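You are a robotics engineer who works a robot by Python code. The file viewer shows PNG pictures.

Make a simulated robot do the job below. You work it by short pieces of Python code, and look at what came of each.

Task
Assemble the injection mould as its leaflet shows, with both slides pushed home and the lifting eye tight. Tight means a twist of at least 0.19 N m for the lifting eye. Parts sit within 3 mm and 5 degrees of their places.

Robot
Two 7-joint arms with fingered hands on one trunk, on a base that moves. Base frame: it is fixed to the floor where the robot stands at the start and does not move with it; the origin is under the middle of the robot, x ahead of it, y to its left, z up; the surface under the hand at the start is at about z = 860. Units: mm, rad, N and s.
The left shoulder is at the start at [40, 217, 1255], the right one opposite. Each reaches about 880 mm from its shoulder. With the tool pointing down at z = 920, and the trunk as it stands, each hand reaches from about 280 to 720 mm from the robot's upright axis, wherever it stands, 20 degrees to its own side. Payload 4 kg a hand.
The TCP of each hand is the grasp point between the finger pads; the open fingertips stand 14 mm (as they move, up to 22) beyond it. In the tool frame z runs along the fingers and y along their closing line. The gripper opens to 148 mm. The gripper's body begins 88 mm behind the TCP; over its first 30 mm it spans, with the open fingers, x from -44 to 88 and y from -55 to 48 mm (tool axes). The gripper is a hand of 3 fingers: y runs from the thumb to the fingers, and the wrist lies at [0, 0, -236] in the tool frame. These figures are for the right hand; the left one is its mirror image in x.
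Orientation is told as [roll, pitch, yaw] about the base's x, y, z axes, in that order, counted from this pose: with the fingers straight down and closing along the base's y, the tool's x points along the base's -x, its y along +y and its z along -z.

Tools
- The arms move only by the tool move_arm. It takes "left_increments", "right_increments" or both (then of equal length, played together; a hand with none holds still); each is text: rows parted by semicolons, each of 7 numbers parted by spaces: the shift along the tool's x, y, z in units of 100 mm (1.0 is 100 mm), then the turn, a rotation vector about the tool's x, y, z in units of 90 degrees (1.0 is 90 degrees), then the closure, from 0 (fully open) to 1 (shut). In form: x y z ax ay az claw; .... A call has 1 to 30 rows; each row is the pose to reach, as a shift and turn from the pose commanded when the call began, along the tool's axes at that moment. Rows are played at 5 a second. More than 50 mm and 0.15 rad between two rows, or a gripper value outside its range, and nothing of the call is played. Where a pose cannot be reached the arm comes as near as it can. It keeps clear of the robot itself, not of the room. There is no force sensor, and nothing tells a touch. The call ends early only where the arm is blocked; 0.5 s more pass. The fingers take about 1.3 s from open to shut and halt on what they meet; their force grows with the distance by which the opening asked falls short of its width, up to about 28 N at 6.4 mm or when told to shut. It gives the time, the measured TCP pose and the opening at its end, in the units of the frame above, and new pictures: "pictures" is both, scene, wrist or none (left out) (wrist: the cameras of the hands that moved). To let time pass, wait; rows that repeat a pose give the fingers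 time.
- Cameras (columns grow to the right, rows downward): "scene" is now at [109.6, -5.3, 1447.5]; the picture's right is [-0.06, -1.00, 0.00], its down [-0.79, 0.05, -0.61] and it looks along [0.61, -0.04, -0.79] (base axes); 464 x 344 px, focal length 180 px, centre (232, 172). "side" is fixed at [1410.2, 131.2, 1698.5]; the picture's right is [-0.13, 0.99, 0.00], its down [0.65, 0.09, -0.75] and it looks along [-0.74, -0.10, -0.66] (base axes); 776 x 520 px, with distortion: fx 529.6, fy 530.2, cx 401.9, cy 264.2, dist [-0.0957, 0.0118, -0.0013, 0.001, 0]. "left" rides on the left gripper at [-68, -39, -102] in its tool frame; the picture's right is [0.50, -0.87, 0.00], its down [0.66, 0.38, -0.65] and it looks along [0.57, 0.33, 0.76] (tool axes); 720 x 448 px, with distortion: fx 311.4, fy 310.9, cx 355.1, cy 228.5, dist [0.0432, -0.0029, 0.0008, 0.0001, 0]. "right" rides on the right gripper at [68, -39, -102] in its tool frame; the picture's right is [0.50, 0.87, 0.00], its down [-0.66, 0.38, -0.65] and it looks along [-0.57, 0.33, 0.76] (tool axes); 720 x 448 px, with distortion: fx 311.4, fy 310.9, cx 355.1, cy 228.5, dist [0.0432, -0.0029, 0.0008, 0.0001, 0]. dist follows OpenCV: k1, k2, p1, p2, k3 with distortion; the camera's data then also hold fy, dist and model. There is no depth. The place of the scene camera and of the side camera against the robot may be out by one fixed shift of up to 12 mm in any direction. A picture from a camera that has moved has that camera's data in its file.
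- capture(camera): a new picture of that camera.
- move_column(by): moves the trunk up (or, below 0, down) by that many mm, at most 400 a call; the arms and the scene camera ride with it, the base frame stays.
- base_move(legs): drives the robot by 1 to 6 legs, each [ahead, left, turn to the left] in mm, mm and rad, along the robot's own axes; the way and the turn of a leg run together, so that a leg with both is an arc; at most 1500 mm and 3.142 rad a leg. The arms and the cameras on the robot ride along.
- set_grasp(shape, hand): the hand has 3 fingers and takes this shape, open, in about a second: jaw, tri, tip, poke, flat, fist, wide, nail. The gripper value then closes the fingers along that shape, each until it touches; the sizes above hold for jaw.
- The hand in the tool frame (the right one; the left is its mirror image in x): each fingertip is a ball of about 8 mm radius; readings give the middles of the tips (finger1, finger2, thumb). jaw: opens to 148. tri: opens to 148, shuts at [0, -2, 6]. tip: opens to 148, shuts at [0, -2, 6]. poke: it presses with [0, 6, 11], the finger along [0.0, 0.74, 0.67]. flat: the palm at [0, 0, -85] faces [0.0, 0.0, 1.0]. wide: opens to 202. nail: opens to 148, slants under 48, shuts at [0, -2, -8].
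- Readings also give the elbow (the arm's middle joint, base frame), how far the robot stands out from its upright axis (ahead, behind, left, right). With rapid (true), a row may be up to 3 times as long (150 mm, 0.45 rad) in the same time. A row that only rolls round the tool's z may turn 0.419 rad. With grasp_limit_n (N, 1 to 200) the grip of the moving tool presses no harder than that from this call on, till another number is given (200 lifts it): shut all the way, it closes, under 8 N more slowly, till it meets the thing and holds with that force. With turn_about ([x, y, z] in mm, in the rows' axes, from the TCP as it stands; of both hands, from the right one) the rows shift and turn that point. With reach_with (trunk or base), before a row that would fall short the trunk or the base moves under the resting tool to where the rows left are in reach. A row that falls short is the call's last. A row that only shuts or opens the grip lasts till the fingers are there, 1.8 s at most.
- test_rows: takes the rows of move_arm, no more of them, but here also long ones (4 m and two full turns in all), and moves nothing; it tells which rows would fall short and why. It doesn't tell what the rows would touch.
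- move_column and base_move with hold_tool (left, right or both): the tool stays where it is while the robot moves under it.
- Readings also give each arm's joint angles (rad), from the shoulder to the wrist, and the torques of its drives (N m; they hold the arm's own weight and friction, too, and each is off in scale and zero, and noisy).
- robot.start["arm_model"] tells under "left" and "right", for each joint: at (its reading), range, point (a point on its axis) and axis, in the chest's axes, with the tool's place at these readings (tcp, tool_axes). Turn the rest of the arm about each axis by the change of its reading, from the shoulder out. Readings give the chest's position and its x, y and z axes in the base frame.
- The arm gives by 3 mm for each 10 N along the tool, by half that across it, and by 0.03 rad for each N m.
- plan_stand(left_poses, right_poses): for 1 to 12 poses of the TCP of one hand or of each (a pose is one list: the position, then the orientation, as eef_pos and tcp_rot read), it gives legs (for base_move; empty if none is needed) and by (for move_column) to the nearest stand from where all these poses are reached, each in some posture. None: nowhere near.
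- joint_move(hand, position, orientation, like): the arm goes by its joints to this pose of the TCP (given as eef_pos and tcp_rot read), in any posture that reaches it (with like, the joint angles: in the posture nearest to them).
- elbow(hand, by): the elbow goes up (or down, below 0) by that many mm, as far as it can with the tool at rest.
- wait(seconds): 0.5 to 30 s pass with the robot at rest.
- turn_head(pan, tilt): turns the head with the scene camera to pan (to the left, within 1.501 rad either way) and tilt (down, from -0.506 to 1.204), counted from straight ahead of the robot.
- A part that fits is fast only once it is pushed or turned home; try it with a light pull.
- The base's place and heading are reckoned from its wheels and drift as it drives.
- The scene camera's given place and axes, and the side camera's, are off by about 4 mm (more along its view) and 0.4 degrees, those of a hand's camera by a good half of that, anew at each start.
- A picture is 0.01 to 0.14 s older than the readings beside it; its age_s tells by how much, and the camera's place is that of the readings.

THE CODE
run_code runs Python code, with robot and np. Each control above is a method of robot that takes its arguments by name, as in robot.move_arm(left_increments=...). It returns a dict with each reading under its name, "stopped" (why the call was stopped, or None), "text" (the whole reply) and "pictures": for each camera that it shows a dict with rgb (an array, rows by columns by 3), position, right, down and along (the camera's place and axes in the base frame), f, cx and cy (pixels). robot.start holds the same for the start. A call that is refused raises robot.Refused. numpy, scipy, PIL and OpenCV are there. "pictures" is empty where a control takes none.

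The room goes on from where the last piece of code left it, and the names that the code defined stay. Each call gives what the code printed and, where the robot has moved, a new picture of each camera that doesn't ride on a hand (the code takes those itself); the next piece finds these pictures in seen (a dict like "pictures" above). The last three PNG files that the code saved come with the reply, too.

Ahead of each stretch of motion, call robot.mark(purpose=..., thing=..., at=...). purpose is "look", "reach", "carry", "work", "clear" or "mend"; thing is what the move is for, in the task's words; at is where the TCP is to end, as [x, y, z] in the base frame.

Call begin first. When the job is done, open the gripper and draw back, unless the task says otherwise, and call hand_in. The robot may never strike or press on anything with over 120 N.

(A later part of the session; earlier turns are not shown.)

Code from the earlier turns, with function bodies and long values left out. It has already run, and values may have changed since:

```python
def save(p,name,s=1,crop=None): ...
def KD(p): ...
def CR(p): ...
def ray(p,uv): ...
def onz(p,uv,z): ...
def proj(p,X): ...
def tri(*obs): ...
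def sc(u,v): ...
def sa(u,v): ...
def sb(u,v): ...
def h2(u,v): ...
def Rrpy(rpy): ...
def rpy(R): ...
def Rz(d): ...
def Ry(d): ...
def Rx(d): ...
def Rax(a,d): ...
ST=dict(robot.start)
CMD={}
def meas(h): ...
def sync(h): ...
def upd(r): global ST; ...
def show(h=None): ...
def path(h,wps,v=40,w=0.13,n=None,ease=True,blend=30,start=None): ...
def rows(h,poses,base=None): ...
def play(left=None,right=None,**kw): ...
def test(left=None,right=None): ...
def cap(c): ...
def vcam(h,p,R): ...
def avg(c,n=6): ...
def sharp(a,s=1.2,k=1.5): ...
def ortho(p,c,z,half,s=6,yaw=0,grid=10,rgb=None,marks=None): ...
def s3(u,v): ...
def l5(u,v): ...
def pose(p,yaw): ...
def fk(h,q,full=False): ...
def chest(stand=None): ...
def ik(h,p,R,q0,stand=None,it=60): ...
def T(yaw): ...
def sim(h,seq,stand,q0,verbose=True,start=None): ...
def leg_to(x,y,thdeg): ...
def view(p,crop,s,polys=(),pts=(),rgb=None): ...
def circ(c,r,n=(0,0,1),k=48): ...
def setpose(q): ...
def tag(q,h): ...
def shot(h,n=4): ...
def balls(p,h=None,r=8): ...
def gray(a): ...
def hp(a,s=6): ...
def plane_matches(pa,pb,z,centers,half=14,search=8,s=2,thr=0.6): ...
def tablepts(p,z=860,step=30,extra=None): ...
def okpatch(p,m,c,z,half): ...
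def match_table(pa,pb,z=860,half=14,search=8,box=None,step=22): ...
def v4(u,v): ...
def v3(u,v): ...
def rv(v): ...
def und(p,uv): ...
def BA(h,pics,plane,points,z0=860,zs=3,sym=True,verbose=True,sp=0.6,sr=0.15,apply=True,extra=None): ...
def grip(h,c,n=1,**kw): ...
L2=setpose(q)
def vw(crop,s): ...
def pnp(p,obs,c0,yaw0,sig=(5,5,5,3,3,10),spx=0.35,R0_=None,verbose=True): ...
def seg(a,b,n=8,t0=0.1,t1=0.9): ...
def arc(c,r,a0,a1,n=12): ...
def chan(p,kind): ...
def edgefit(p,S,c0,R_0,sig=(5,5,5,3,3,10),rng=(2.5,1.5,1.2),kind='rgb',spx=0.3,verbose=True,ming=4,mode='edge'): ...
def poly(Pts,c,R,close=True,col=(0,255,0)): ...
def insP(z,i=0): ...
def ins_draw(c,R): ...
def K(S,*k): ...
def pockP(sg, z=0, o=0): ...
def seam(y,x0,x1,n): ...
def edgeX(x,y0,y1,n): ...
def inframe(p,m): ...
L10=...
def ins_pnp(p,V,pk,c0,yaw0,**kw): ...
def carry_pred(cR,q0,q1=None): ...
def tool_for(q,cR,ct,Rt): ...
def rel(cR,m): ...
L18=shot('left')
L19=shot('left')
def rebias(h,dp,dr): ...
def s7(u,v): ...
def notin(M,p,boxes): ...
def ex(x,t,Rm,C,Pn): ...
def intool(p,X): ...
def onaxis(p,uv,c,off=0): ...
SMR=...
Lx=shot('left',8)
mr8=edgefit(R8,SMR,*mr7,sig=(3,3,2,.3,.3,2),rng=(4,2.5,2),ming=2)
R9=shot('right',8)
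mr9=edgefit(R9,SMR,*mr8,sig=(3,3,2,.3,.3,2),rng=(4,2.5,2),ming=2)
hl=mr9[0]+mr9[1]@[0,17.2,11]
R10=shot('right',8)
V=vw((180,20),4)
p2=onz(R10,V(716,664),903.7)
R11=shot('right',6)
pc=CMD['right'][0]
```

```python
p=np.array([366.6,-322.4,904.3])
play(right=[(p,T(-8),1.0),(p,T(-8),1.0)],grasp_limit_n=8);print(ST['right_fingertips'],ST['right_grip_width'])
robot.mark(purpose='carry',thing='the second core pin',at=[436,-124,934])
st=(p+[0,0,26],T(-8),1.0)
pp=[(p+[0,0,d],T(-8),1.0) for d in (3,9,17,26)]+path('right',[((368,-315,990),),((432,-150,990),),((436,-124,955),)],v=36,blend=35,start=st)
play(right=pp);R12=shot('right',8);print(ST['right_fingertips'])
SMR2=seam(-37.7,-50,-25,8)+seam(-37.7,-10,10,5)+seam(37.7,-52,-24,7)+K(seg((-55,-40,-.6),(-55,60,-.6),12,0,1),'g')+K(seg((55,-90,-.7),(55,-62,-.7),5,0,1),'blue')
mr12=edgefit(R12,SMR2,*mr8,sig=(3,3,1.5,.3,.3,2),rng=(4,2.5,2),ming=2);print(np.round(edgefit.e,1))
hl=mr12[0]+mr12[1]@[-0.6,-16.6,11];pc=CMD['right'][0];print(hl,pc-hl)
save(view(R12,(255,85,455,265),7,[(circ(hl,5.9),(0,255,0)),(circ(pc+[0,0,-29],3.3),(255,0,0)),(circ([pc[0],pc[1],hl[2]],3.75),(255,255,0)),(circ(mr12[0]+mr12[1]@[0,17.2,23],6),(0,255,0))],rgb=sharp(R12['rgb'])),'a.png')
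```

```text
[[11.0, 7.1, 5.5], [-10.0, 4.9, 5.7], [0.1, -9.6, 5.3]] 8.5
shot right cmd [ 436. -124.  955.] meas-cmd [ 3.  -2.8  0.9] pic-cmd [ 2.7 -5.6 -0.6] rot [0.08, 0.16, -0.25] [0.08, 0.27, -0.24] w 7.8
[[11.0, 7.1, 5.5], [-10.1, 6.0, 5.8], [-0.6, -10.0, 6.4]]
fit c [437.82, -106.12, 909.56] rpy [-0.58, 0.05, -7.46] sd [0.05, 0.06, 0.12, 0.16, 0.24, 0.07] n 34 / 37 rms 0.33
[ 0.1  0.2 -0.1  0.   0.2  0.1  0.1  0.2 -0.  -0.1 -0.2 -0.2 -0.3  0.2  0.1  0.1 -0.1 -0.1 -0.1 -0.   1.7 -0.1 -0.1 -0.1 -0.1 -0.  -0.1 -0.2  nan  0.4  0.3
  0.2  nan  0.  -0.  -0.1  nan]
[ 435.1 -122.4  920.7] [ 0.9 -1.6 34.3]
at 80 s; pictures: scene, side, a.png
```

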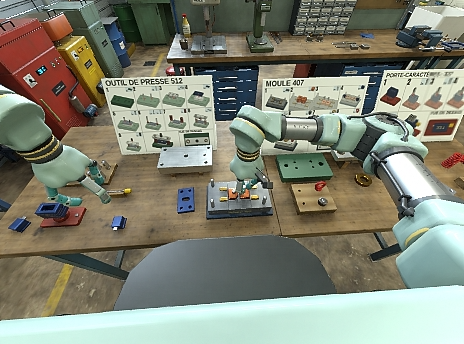

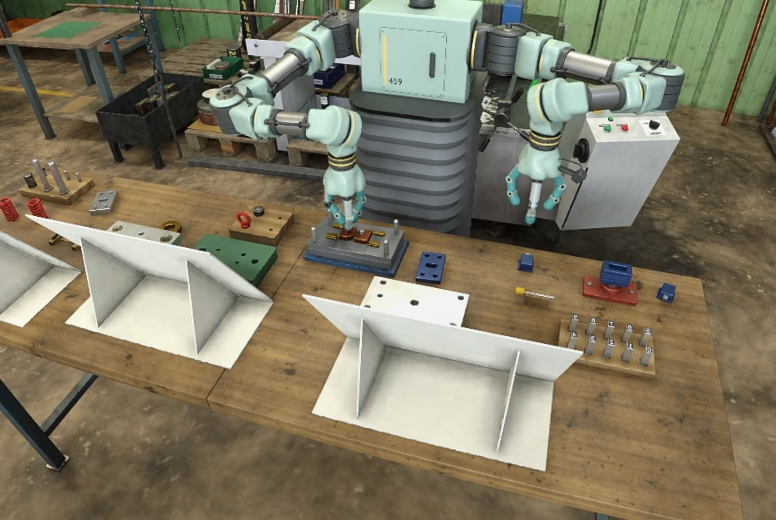

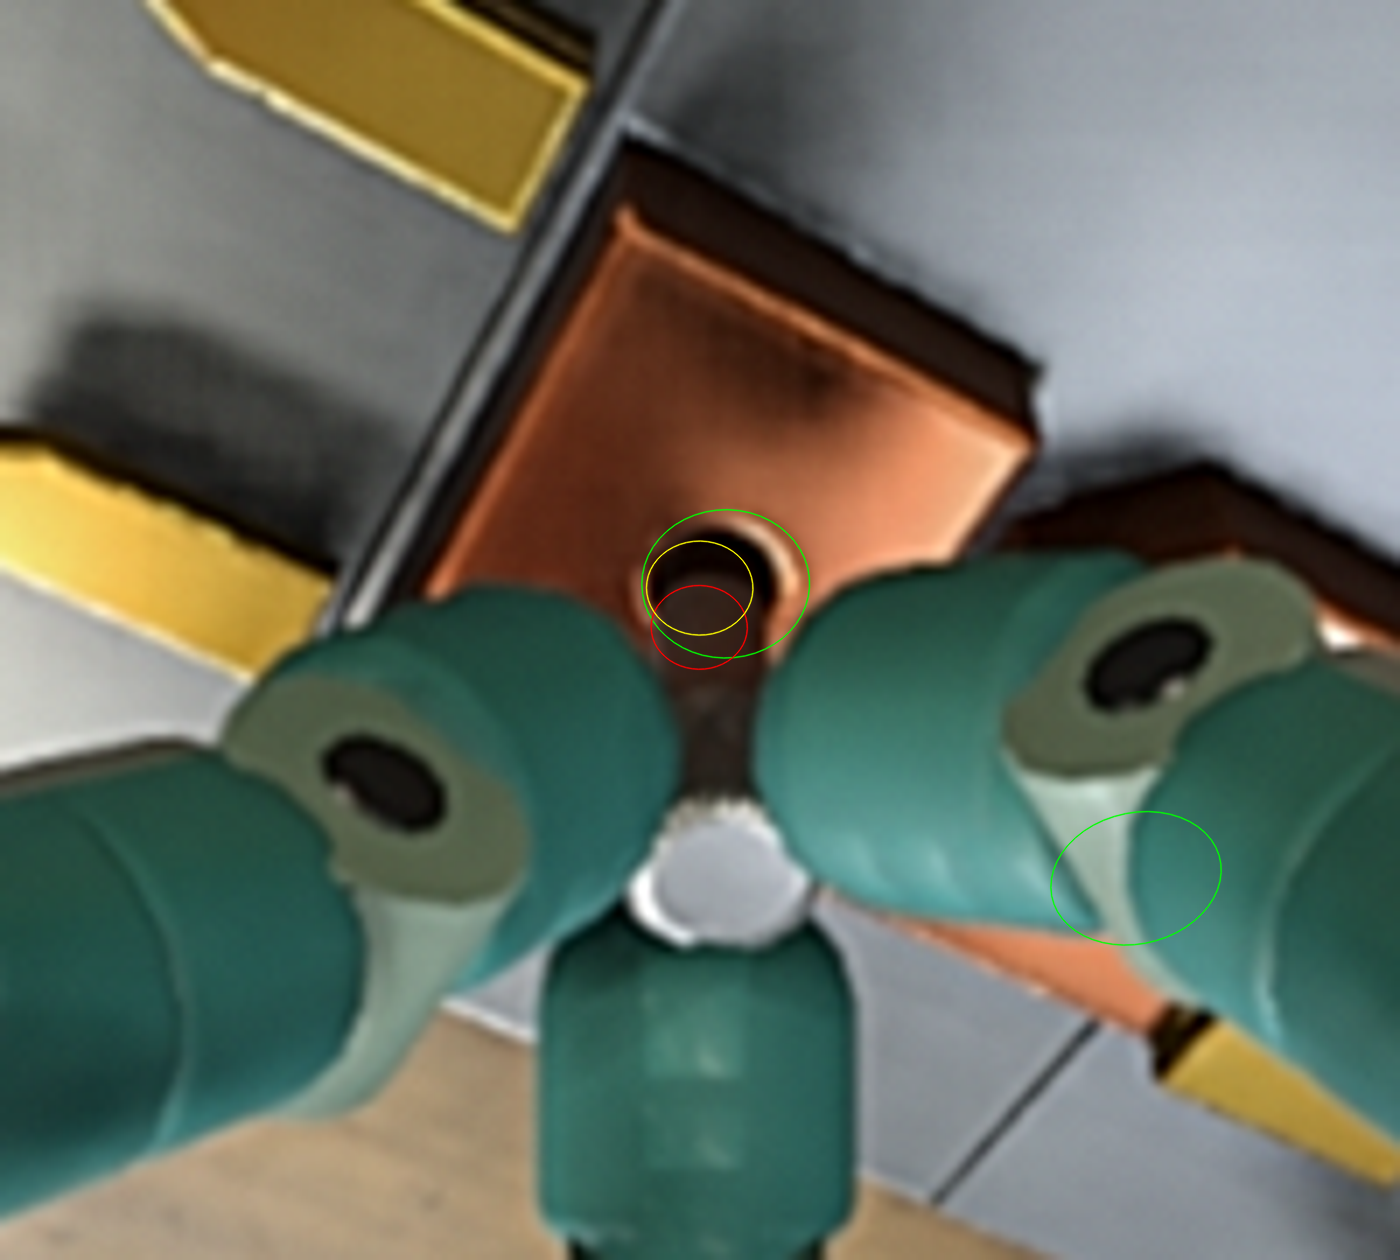

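```python
play(right=path('right',[((435.7,-123.7,934),)],n=5));R13=shot('right',6);print(ST['right_fingertips'])
save(view(R13,(255,85,455,265),6,rgb=sharp(R13['rgb'])),'a.png')
```

```text
shot right cmd [ 435.7 -123.7  934. ] meas-cmd [ 1.3 -3.8  2. ] pic-cmd [ 0.2 -3.7  2.3] rot [0.08, 0.16, -0.25] [0.14, 0.29, -0.17] w 7.8
[[11.0, 7.1, 5.5], [-10.1, 6.0, 5.8], [-0.6, -10.0, 6.4]]
at 82 s; pictures: scene, side, a.png
```

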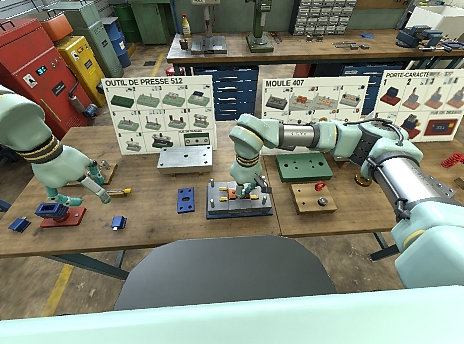

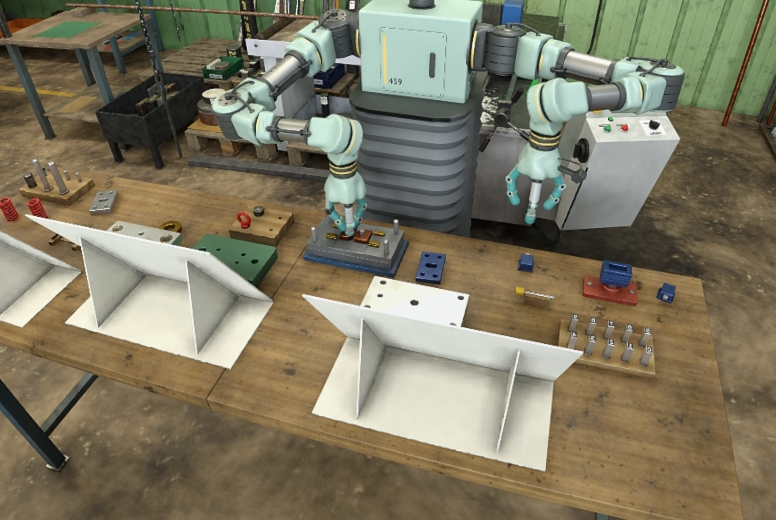

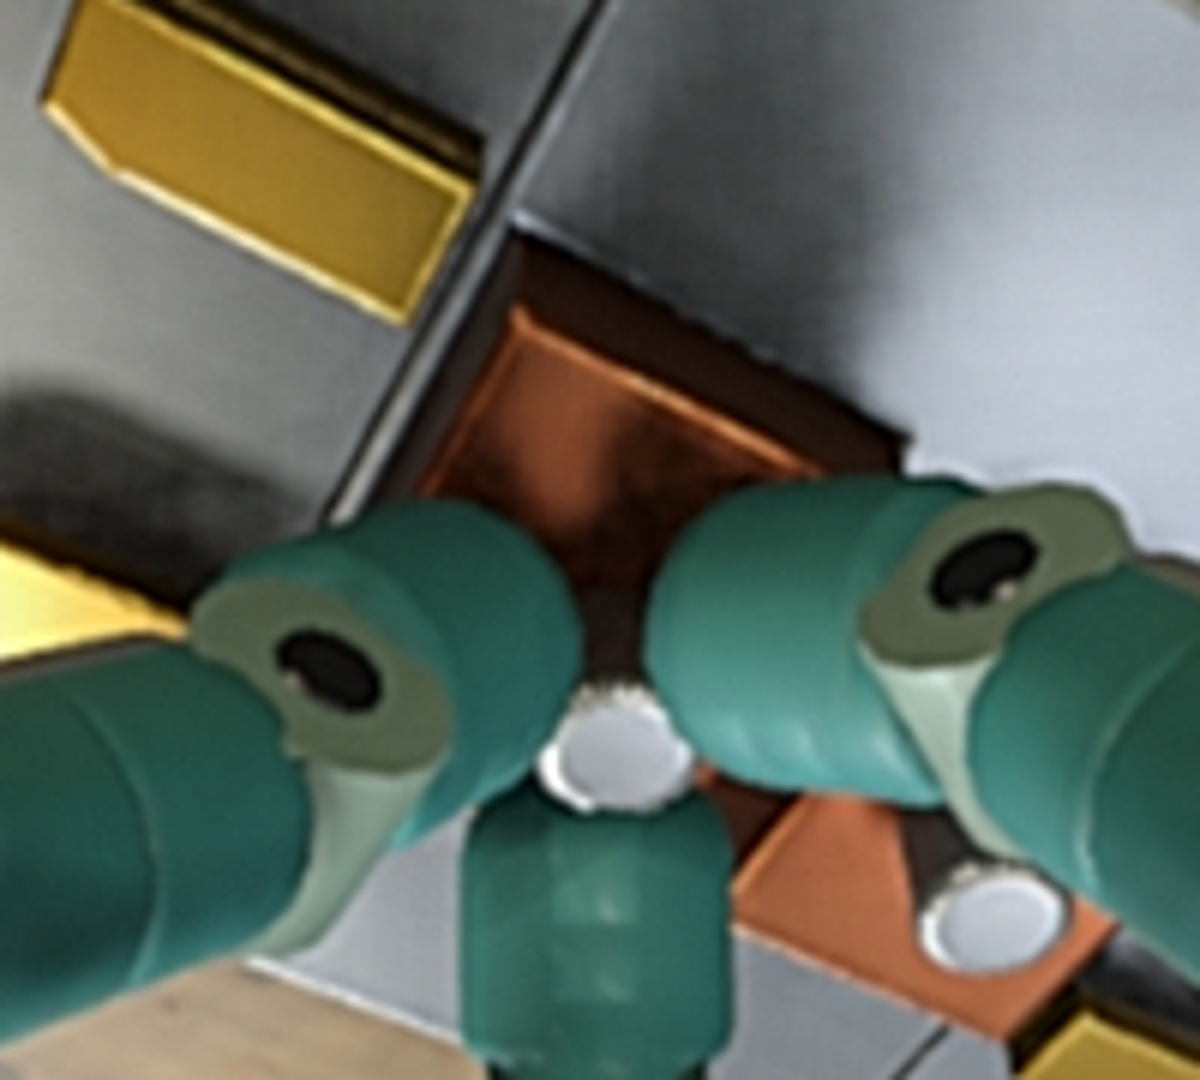

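```python
print(tri((L18,(0,0)),(L19,(0,0))) if 0 else '')
c=onz(Lx,h2(683,160),884);print(c)
save(np.hstack([ortho(Lx,c,884,(35,35),11,175,grid=5),ortho(Lx,c,864,(35,35),11,175,grid=5)]),'a.png')
def zoomat(p,X,half=30,s=10):
    uv=proj(p,X)[0];return view(p,(round(uv[0])-half,round(uv[1])-half,round(uv[0])+half,round(uv[1])+half),s)
save(np.hstack([zoomat(L18,(437,303,875),35,8),zoomat(L2,(437,303,875),20,14),zoomat(L10,(437,303,875),20,14)]),'b.png')
```

```text
[435.6 300.4 884. ]
at 82 s; pictures: a.png, b.png
```

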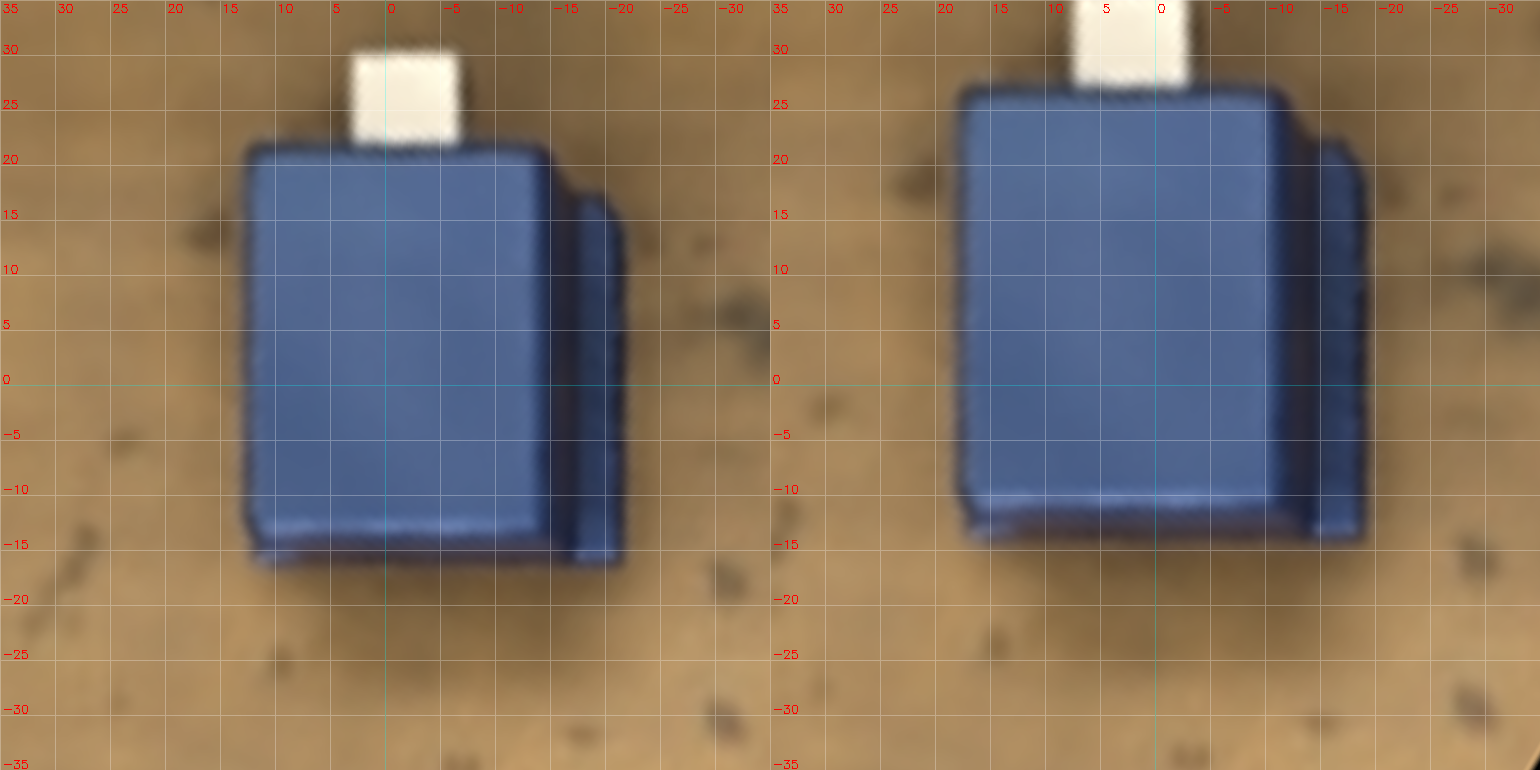

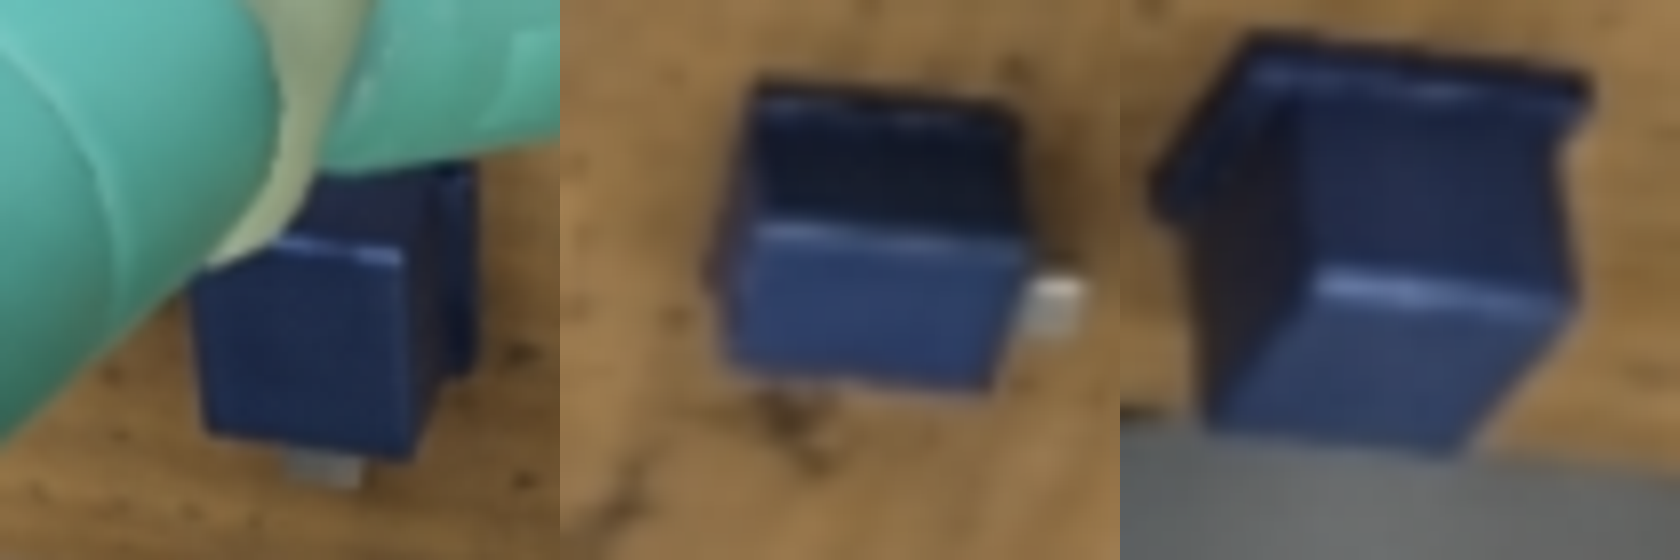

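```python
robot.mark(purpose='clear',thing='the second core pin',at=[375,-390,1000])
grip('right',0.8)
pr=path('right',[((435,-126,985),None,0.75),((375,-390,1000),T(22),0.35)],v=40,blend=35)
plf=path('left',[((432,301.5,932),T(85),0.6)],n=len(pr))
t=test(left=plf,right=pr)
if 'every row' in t['text']:
    robot.mark(purpose='reach',thing='the first slide',at=[432,302,888])
    play(left=plf,right=pr);L20=shot('left');R14=shot('right',8);show()
    save(R14,'a.png',2);save(view(L20,(270,80,450,260),7),'b.png')
    save(np.hstack([ortho(L20,(431.5,302),z,(35,35),11,175,grid=5) for z in (886,860)]),'c.png')
```

```text
every row is in reach
left fingertips at the last pose, as now bent (base frame): [[417.0, 334.0, 925.0], [411.0, 268.0, 925.0], [472.0, 296.0, 925.0]]
right fingertips at the last pose, as now bent (base frame): [[354.0, -388.0, 994.0], [390.0, -374.0, 994.0], [385.0, -413.0, 994.0]]
shot left cmd [432.  301.5 932. ] meas-cmd [ 0.9 -1.6  0. ] pic-cmd [ 1.3 -2.4 -0.5] rot [0.12, 0.1, -0.09] [0.18, 0.08, -0.15] w 60.7
shot right cmd [ 375. -390. 1000.] meas-cmd [-0.3 -1.8  0.1] pic-cmd [-0.7 -2.9 -0.9] rot [0.3, 0.18, 0.0] [0.35, 0.25, -0.02] w 95.9
left pos [432.9 299.9 932. ] rpy [0.11, -0.11, 84.91] w 60.7 cmd-meas [-0.9  1.6  0. ] q [1.38, 1.28, -1.67, 2.2, -2.28, 1.65, 0.49] elb [275.5, 524.7, 1227.5]
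right pos [ 374.7 -391.8 1000.1] rpy [0.34, 0.06, 22.0] w 95.9 cmd-meas [ 0.3  1.8 -0.1] q [1.5, 1.18, -1.54, 2.12, -2.21, 1.88, 1.39] elb [155.7, -570.3, 1243.1]
t 86.3 stopped None base [29.2, -3.9, -0.138] chest [32.6, -4.6, 1254.8]
at 86 s; pictures: scene, side, a.png, b.png, c.png
```

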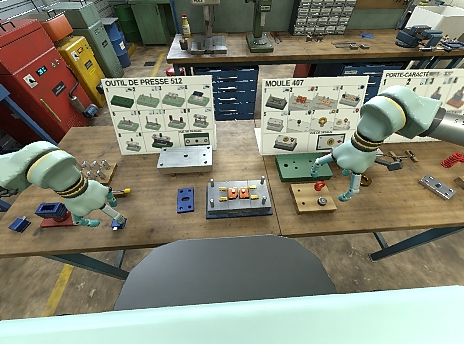

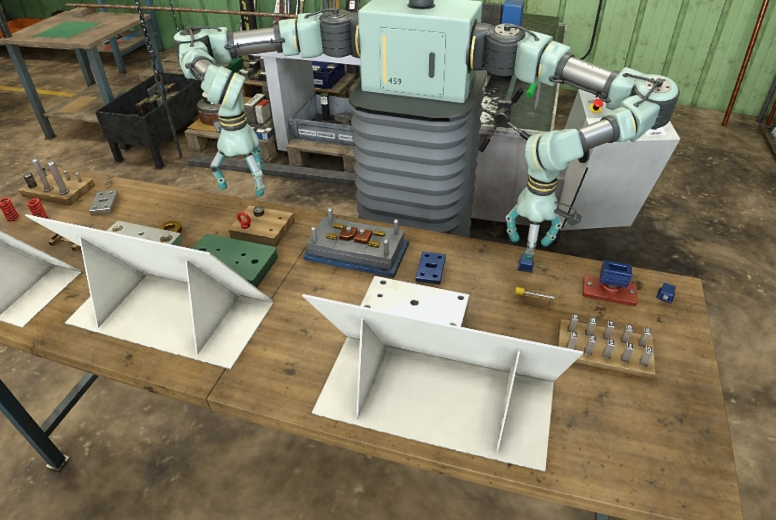

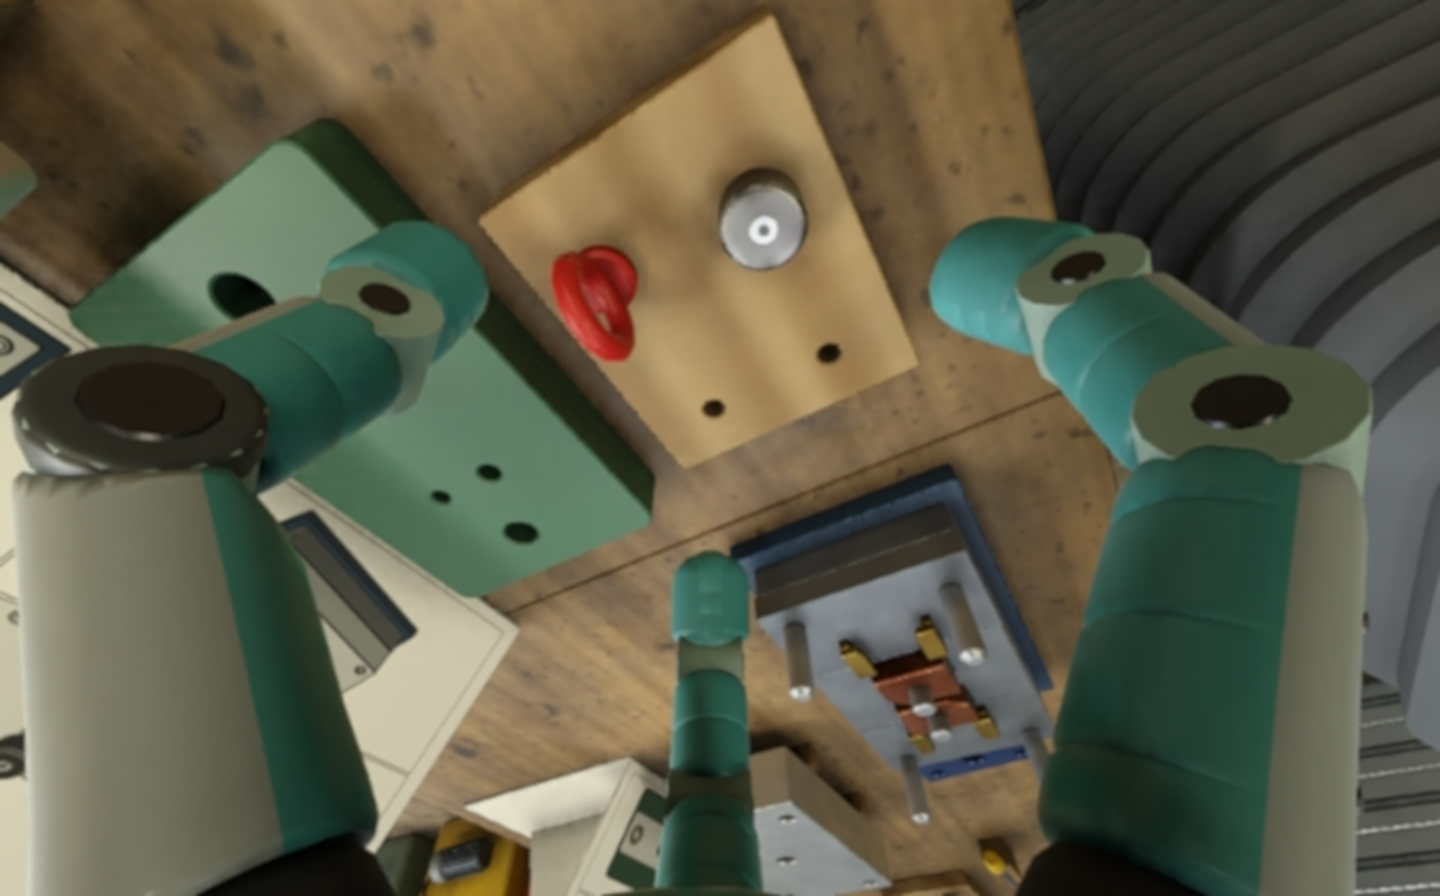

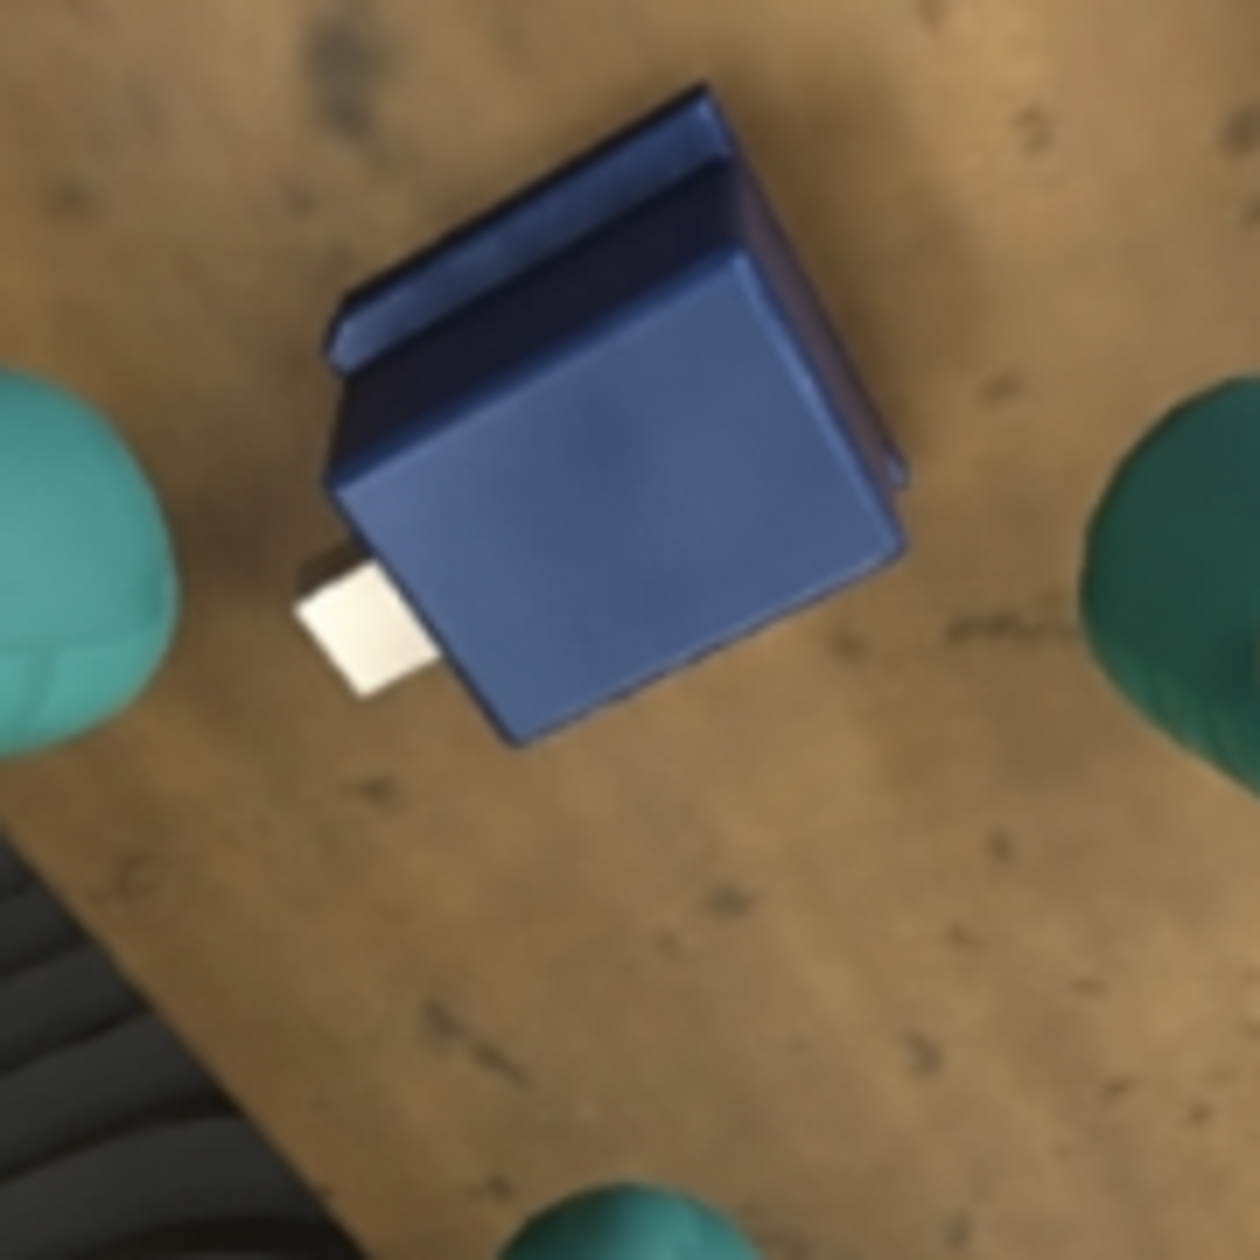

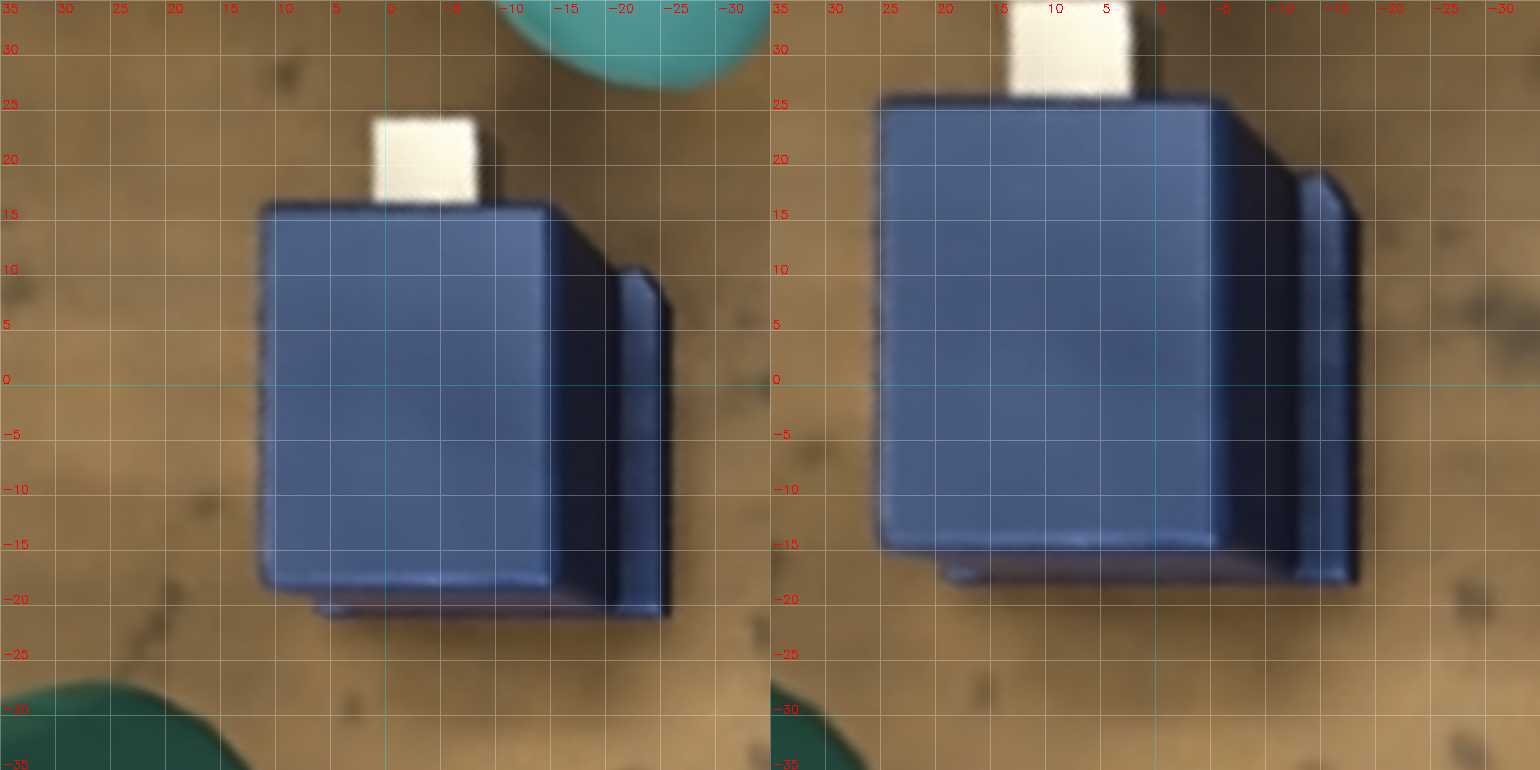

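```python
SW,SL,SH,FW=13.7,18,24,17.6
def slP(z,w): return [(-SL,-w,z),(SL,-w,z),(SL,w,z),(-SL,w,z)]
def sl_draw(c,R): return [poly(slP(SH-0.8,SW),c,R),poly([(-SL,-FW,0),(SL-3.5,-FW,0),(SL,-FW+2,0),(SL,FW-2,0),(SL-3.5,FW,0),(-SL,FW,0)],c,R,col=(255,255,0))]
SS=K(seg((-SL,SW,SH-.8),(SL,SW,SH-.8),10),'blue')+K(seg((SL,6,SH-.8),(SL,SW,SH-.8),3,.2,.8),'blue')+K(seg((SL,-SW,SH-.8),(SL,-7,SH-.8),3,.2,.8),'blue')+K(seg((-SL,-FW,0),(SL-4,-FW,0),10),'blue')+K(seg((-SL,-FW,0),(-SL,FW,0),10),'blue')+K(seg((-SL+.6,-SW,SH-.2),(-SL+.6,SW,SH-.2),8),'g','ridge')+K(seg((SL,-SW,8),(SL,-SW,21),3),'blue')
s20=edgefit(L20,SS,(431.7,302.8,859.8),Rz(175),sig=(3,3,2,.3,.3,3));print(np.round(edgefit.e,1))
c,R=s20;yaw=np.degrees(np.arctan2(R[1,0],R[0,0]))-90;pt=c+R@[-0.8,0,0];pt[2]=885.2;print(pt,yaw)
play(left=path('left',[(pt,T(yaw),0.64)],n=5));L21=shot('left')
s21=edgefit(L21,SS[:10]+SS[13:22]+SS[26:],*s20,sig=(3,3,2,.3,.3,3),rng=(4,2.5,1.2));print(intool(L21,s21[0]))
save(view(L21,(260,120,460,300),6,sl_draw(*s21)),'a.png')
```

```text
fit c [431.29, 301.94, 858.18] rpy [-0.23, 0.37, 175.07] sd [0.08, 0.1, 0.27, 0.27, 0.16, 0.19] n 46 / 47 rms 0.24
[ 0.3  0.2 -0.  -0.  -0.   0.  -0.1 -0.   0.1 -0.1  0.2  0.2  0.3 -0.1 -0.2 -0.4 -0.  -0.1 -0.1 -0.1 -0.1 -0.  -0.1 -0.1  0.  -0.   0.2 -0.2  0.1  0.3  0.2
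  0.   0.1 -0.  -0.3 -0.2 -0.3 -0.   0.   0.1 -0.  -0.  -0.2 -0.2  0.9  nan  0.8]
[432.1 301.9 885.2] 85.07038531350986
shot left cmd [432.1 301.9 885.2] meas-cmd [ 2.1 -3.   0.2] pic-cmd [ 2.3 -3.  -0.2] rot [0.12, 0.1, -0.16] [0.16, 0.11, -0.37] w 53.7
fit c [430.48, 302.55, 859.18] rpy [-0.46, 0.18, 175.12] sd [0.07, 0.11, 0.18, 0.29, 0.19, 0.25] n 34 / 40 rms 0.34
[-0.5  1.7 26. ]
at 88 s; pictures: scene, side, a.png
```

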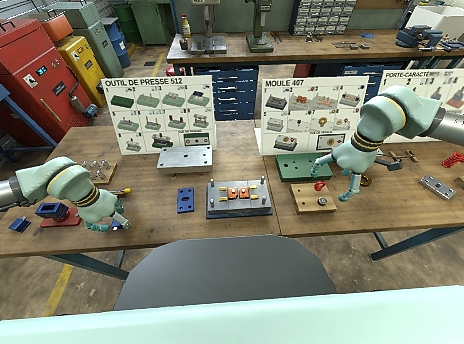

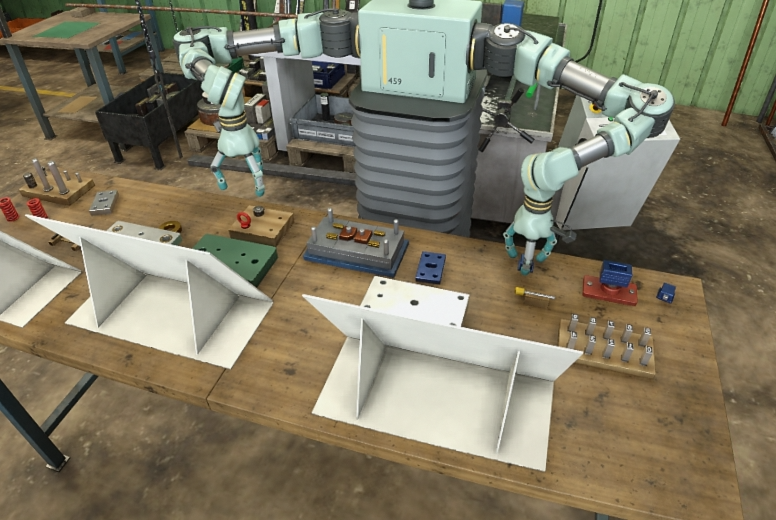

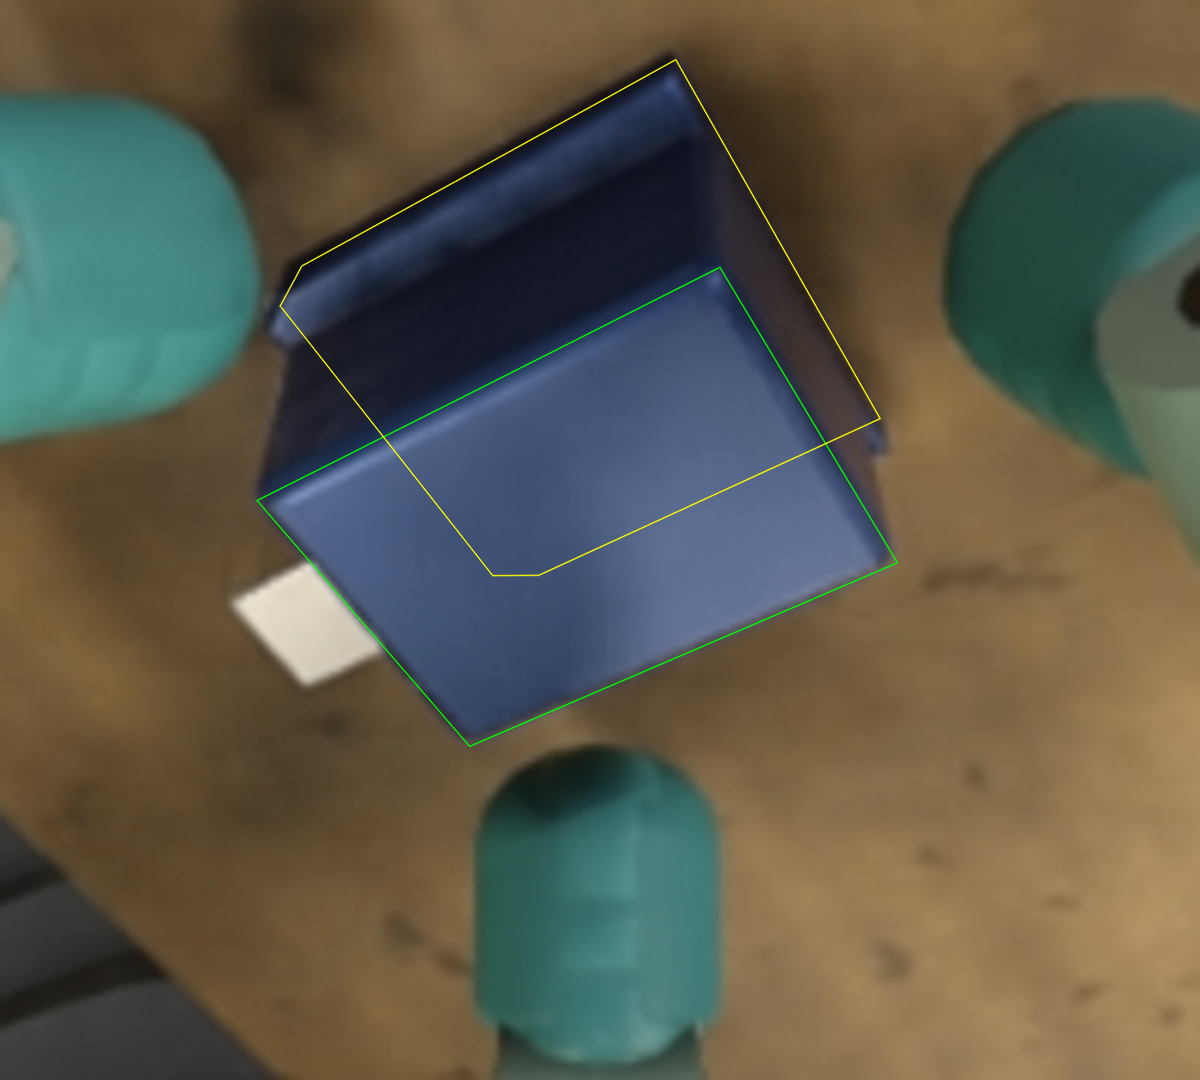

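```python
c,R=s21;pt=c+R@[-0.9,1.3,0];pt[2]=884.8;print(pt)
play(left=[(pt,T(79.1),0.68),(pt,T(79.1),0.68),(pt,T(79.1),1.0)],grasp_limit_n=18)
L22=shot('left');print(ST['left_fingertips'])
def sl_pnp(p,V,pk,c0,yaw0,**kw):
    M={'t_fr':(SL,-SW,SH-.8),'t_fl':(SL,SW,SH-.8),'t_bl':(-SL,SW,SH-.8),'t_br':(-SL+.8,-SW+.8,SH),'b_br':(-SL,-FW,0),'b_fr':(SL-3.5,-FW,0)}
    return pnp(p,[(M[k],V(*v)) for k,v in pk.items()],c0,yaw0,sig=(8,8,8,10,10,10),**kw)
s22=edgefit(L22,SS,*s21,sig=(3,3,2,3,3,3),rng=(4,2.5,1.2));print(intool(L22,s22[0]),np.round(edgefit.e,1))
save(view(L22,(260,120,460,300),6,sl_draw(*s22)),'a.png')
```

```text
[431.3 301.2 884.8]
shot left cmd [431.3 301.2 884.8] meas-cmd [ 1.4 -2.4 -0.3] pic-cmd [ 2.1 -1.3 -1.1] rot [0.17, 0.26, -0.32] [0.05, 0.13, -0.28] w 30.5
[[-19.9, 10.2, 5.9], [18.0, 7.0, 3.3], [0.4, -19.6, 3.8]]
fit c [432.4, 301.14, 859.99] rpy [-0.07, -1.97, 171.73] sd [0.83, 0.19, 0.8, 2.54, 2.03, 1.01] n 15 / 47 rms 0.33
[-0.2 -1.1 24.8] [ nan  nan  nan  nan  nan  0.1 -0.3 -0.9  0.5  0.4  nan  nan  nan  0.1  nan  nan  nan -0.2  0.2  0.1  0.1 -0.  -0.  -0.3  nan  nan  nan  nan  nan  nan  nan
  nan  nan  nan  nan  nan  nan  nan  nan  nan  nan  nan  0.1 -0.2  nan  nan  nan]
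at 90 s; pictures: scene, side, a.png
```

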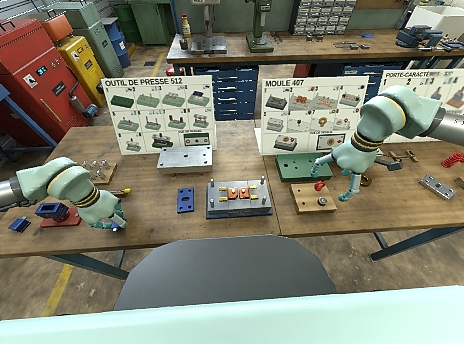

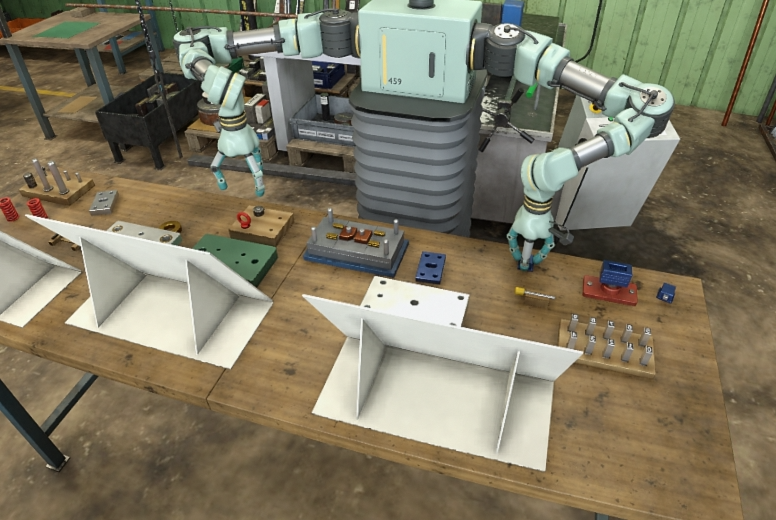

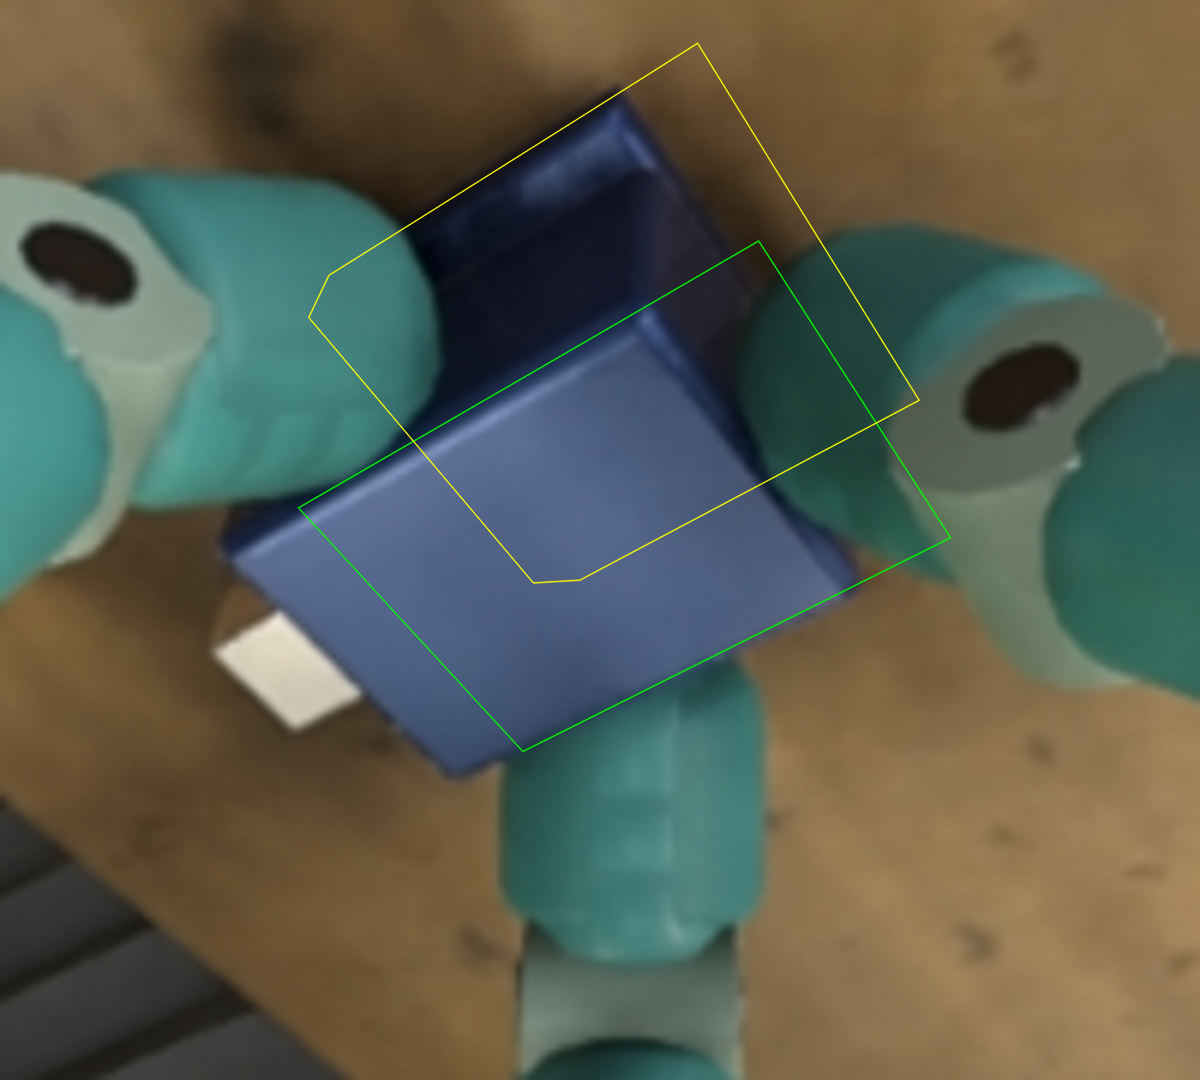

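```python
V=vw((260,120),6)
s22=sl_pnp(L22,V,dict(t_fr=(220,543),t_fl=(452,780),t_bl=(860,592),t_br=(645,322),b_br=(620,88)),s21[0],175)
SS2=K(seg((-SL,SW,SH-.8),(SL,SW,SH-.8),10),'rgb')+K(seg((SL,6,SH-.8),(SL,SW,SH-.8),3,.2,.8),'blue')+K(seg((SL,-SW,SH-.8),(SL,-7,SH-.8),3,.2,.8),'blue')+K(seg((-SL,-FW,0),(0,-FW,0),7),'blue')+K(seg((-SL,-FW,0),(-SL,0,0),7),'blue')+K(seg((-SL+2,-SW+.7,SH-.2),(SL,-SW+.7,SH-.2),8),'g','ridge')
s22=edgefit(L22,SS2,*s22,sig=(3,3,3,5,5,5),rng=(2.5,1.5,1.2));print(intool(L22,s22[0]),np.round(edgefit.e,1))
save(view(L22,(260,120,460,300),6,sl_draw(*s22)),'a.png')
```

```text
pnp c [427.1 301.9 860.4] rpy [1.0, 2.35, 173.27] sd [0.2 0.2 0.3 0.4 0.4 0.3] res [-0.5, 0.3, -0.1, -0.1, 0.1, -0.7, -0.1, 0.1, 0.6, 0.3]
fit c [426.88, 302.11, 860.01] rpy [-1.21, 2.81, 173.16] sd [0.17, 0.13, 0.2, 0.26, 0.85, 0.47] n 38 / 38 rms 0.41
[-0.1  4.5 24.8] [-0.4 -0.3 -0.3 -0.1 -0.3 -0.7 -0.8 -0.7 -0.4  0.9 -0.6 -0.5 -0.4 -0.5 -0.4 -0.2  0.1  0.2  0.1  0.2  0.1  0.2  0.2 -0.1  0.1  0.2  0.6  0.6  0.6  0.7 -0.2
 -0.1 -0.   0.1  0.1  0.2  0.2  0.3]
at 90 s; pictures: a.png
```

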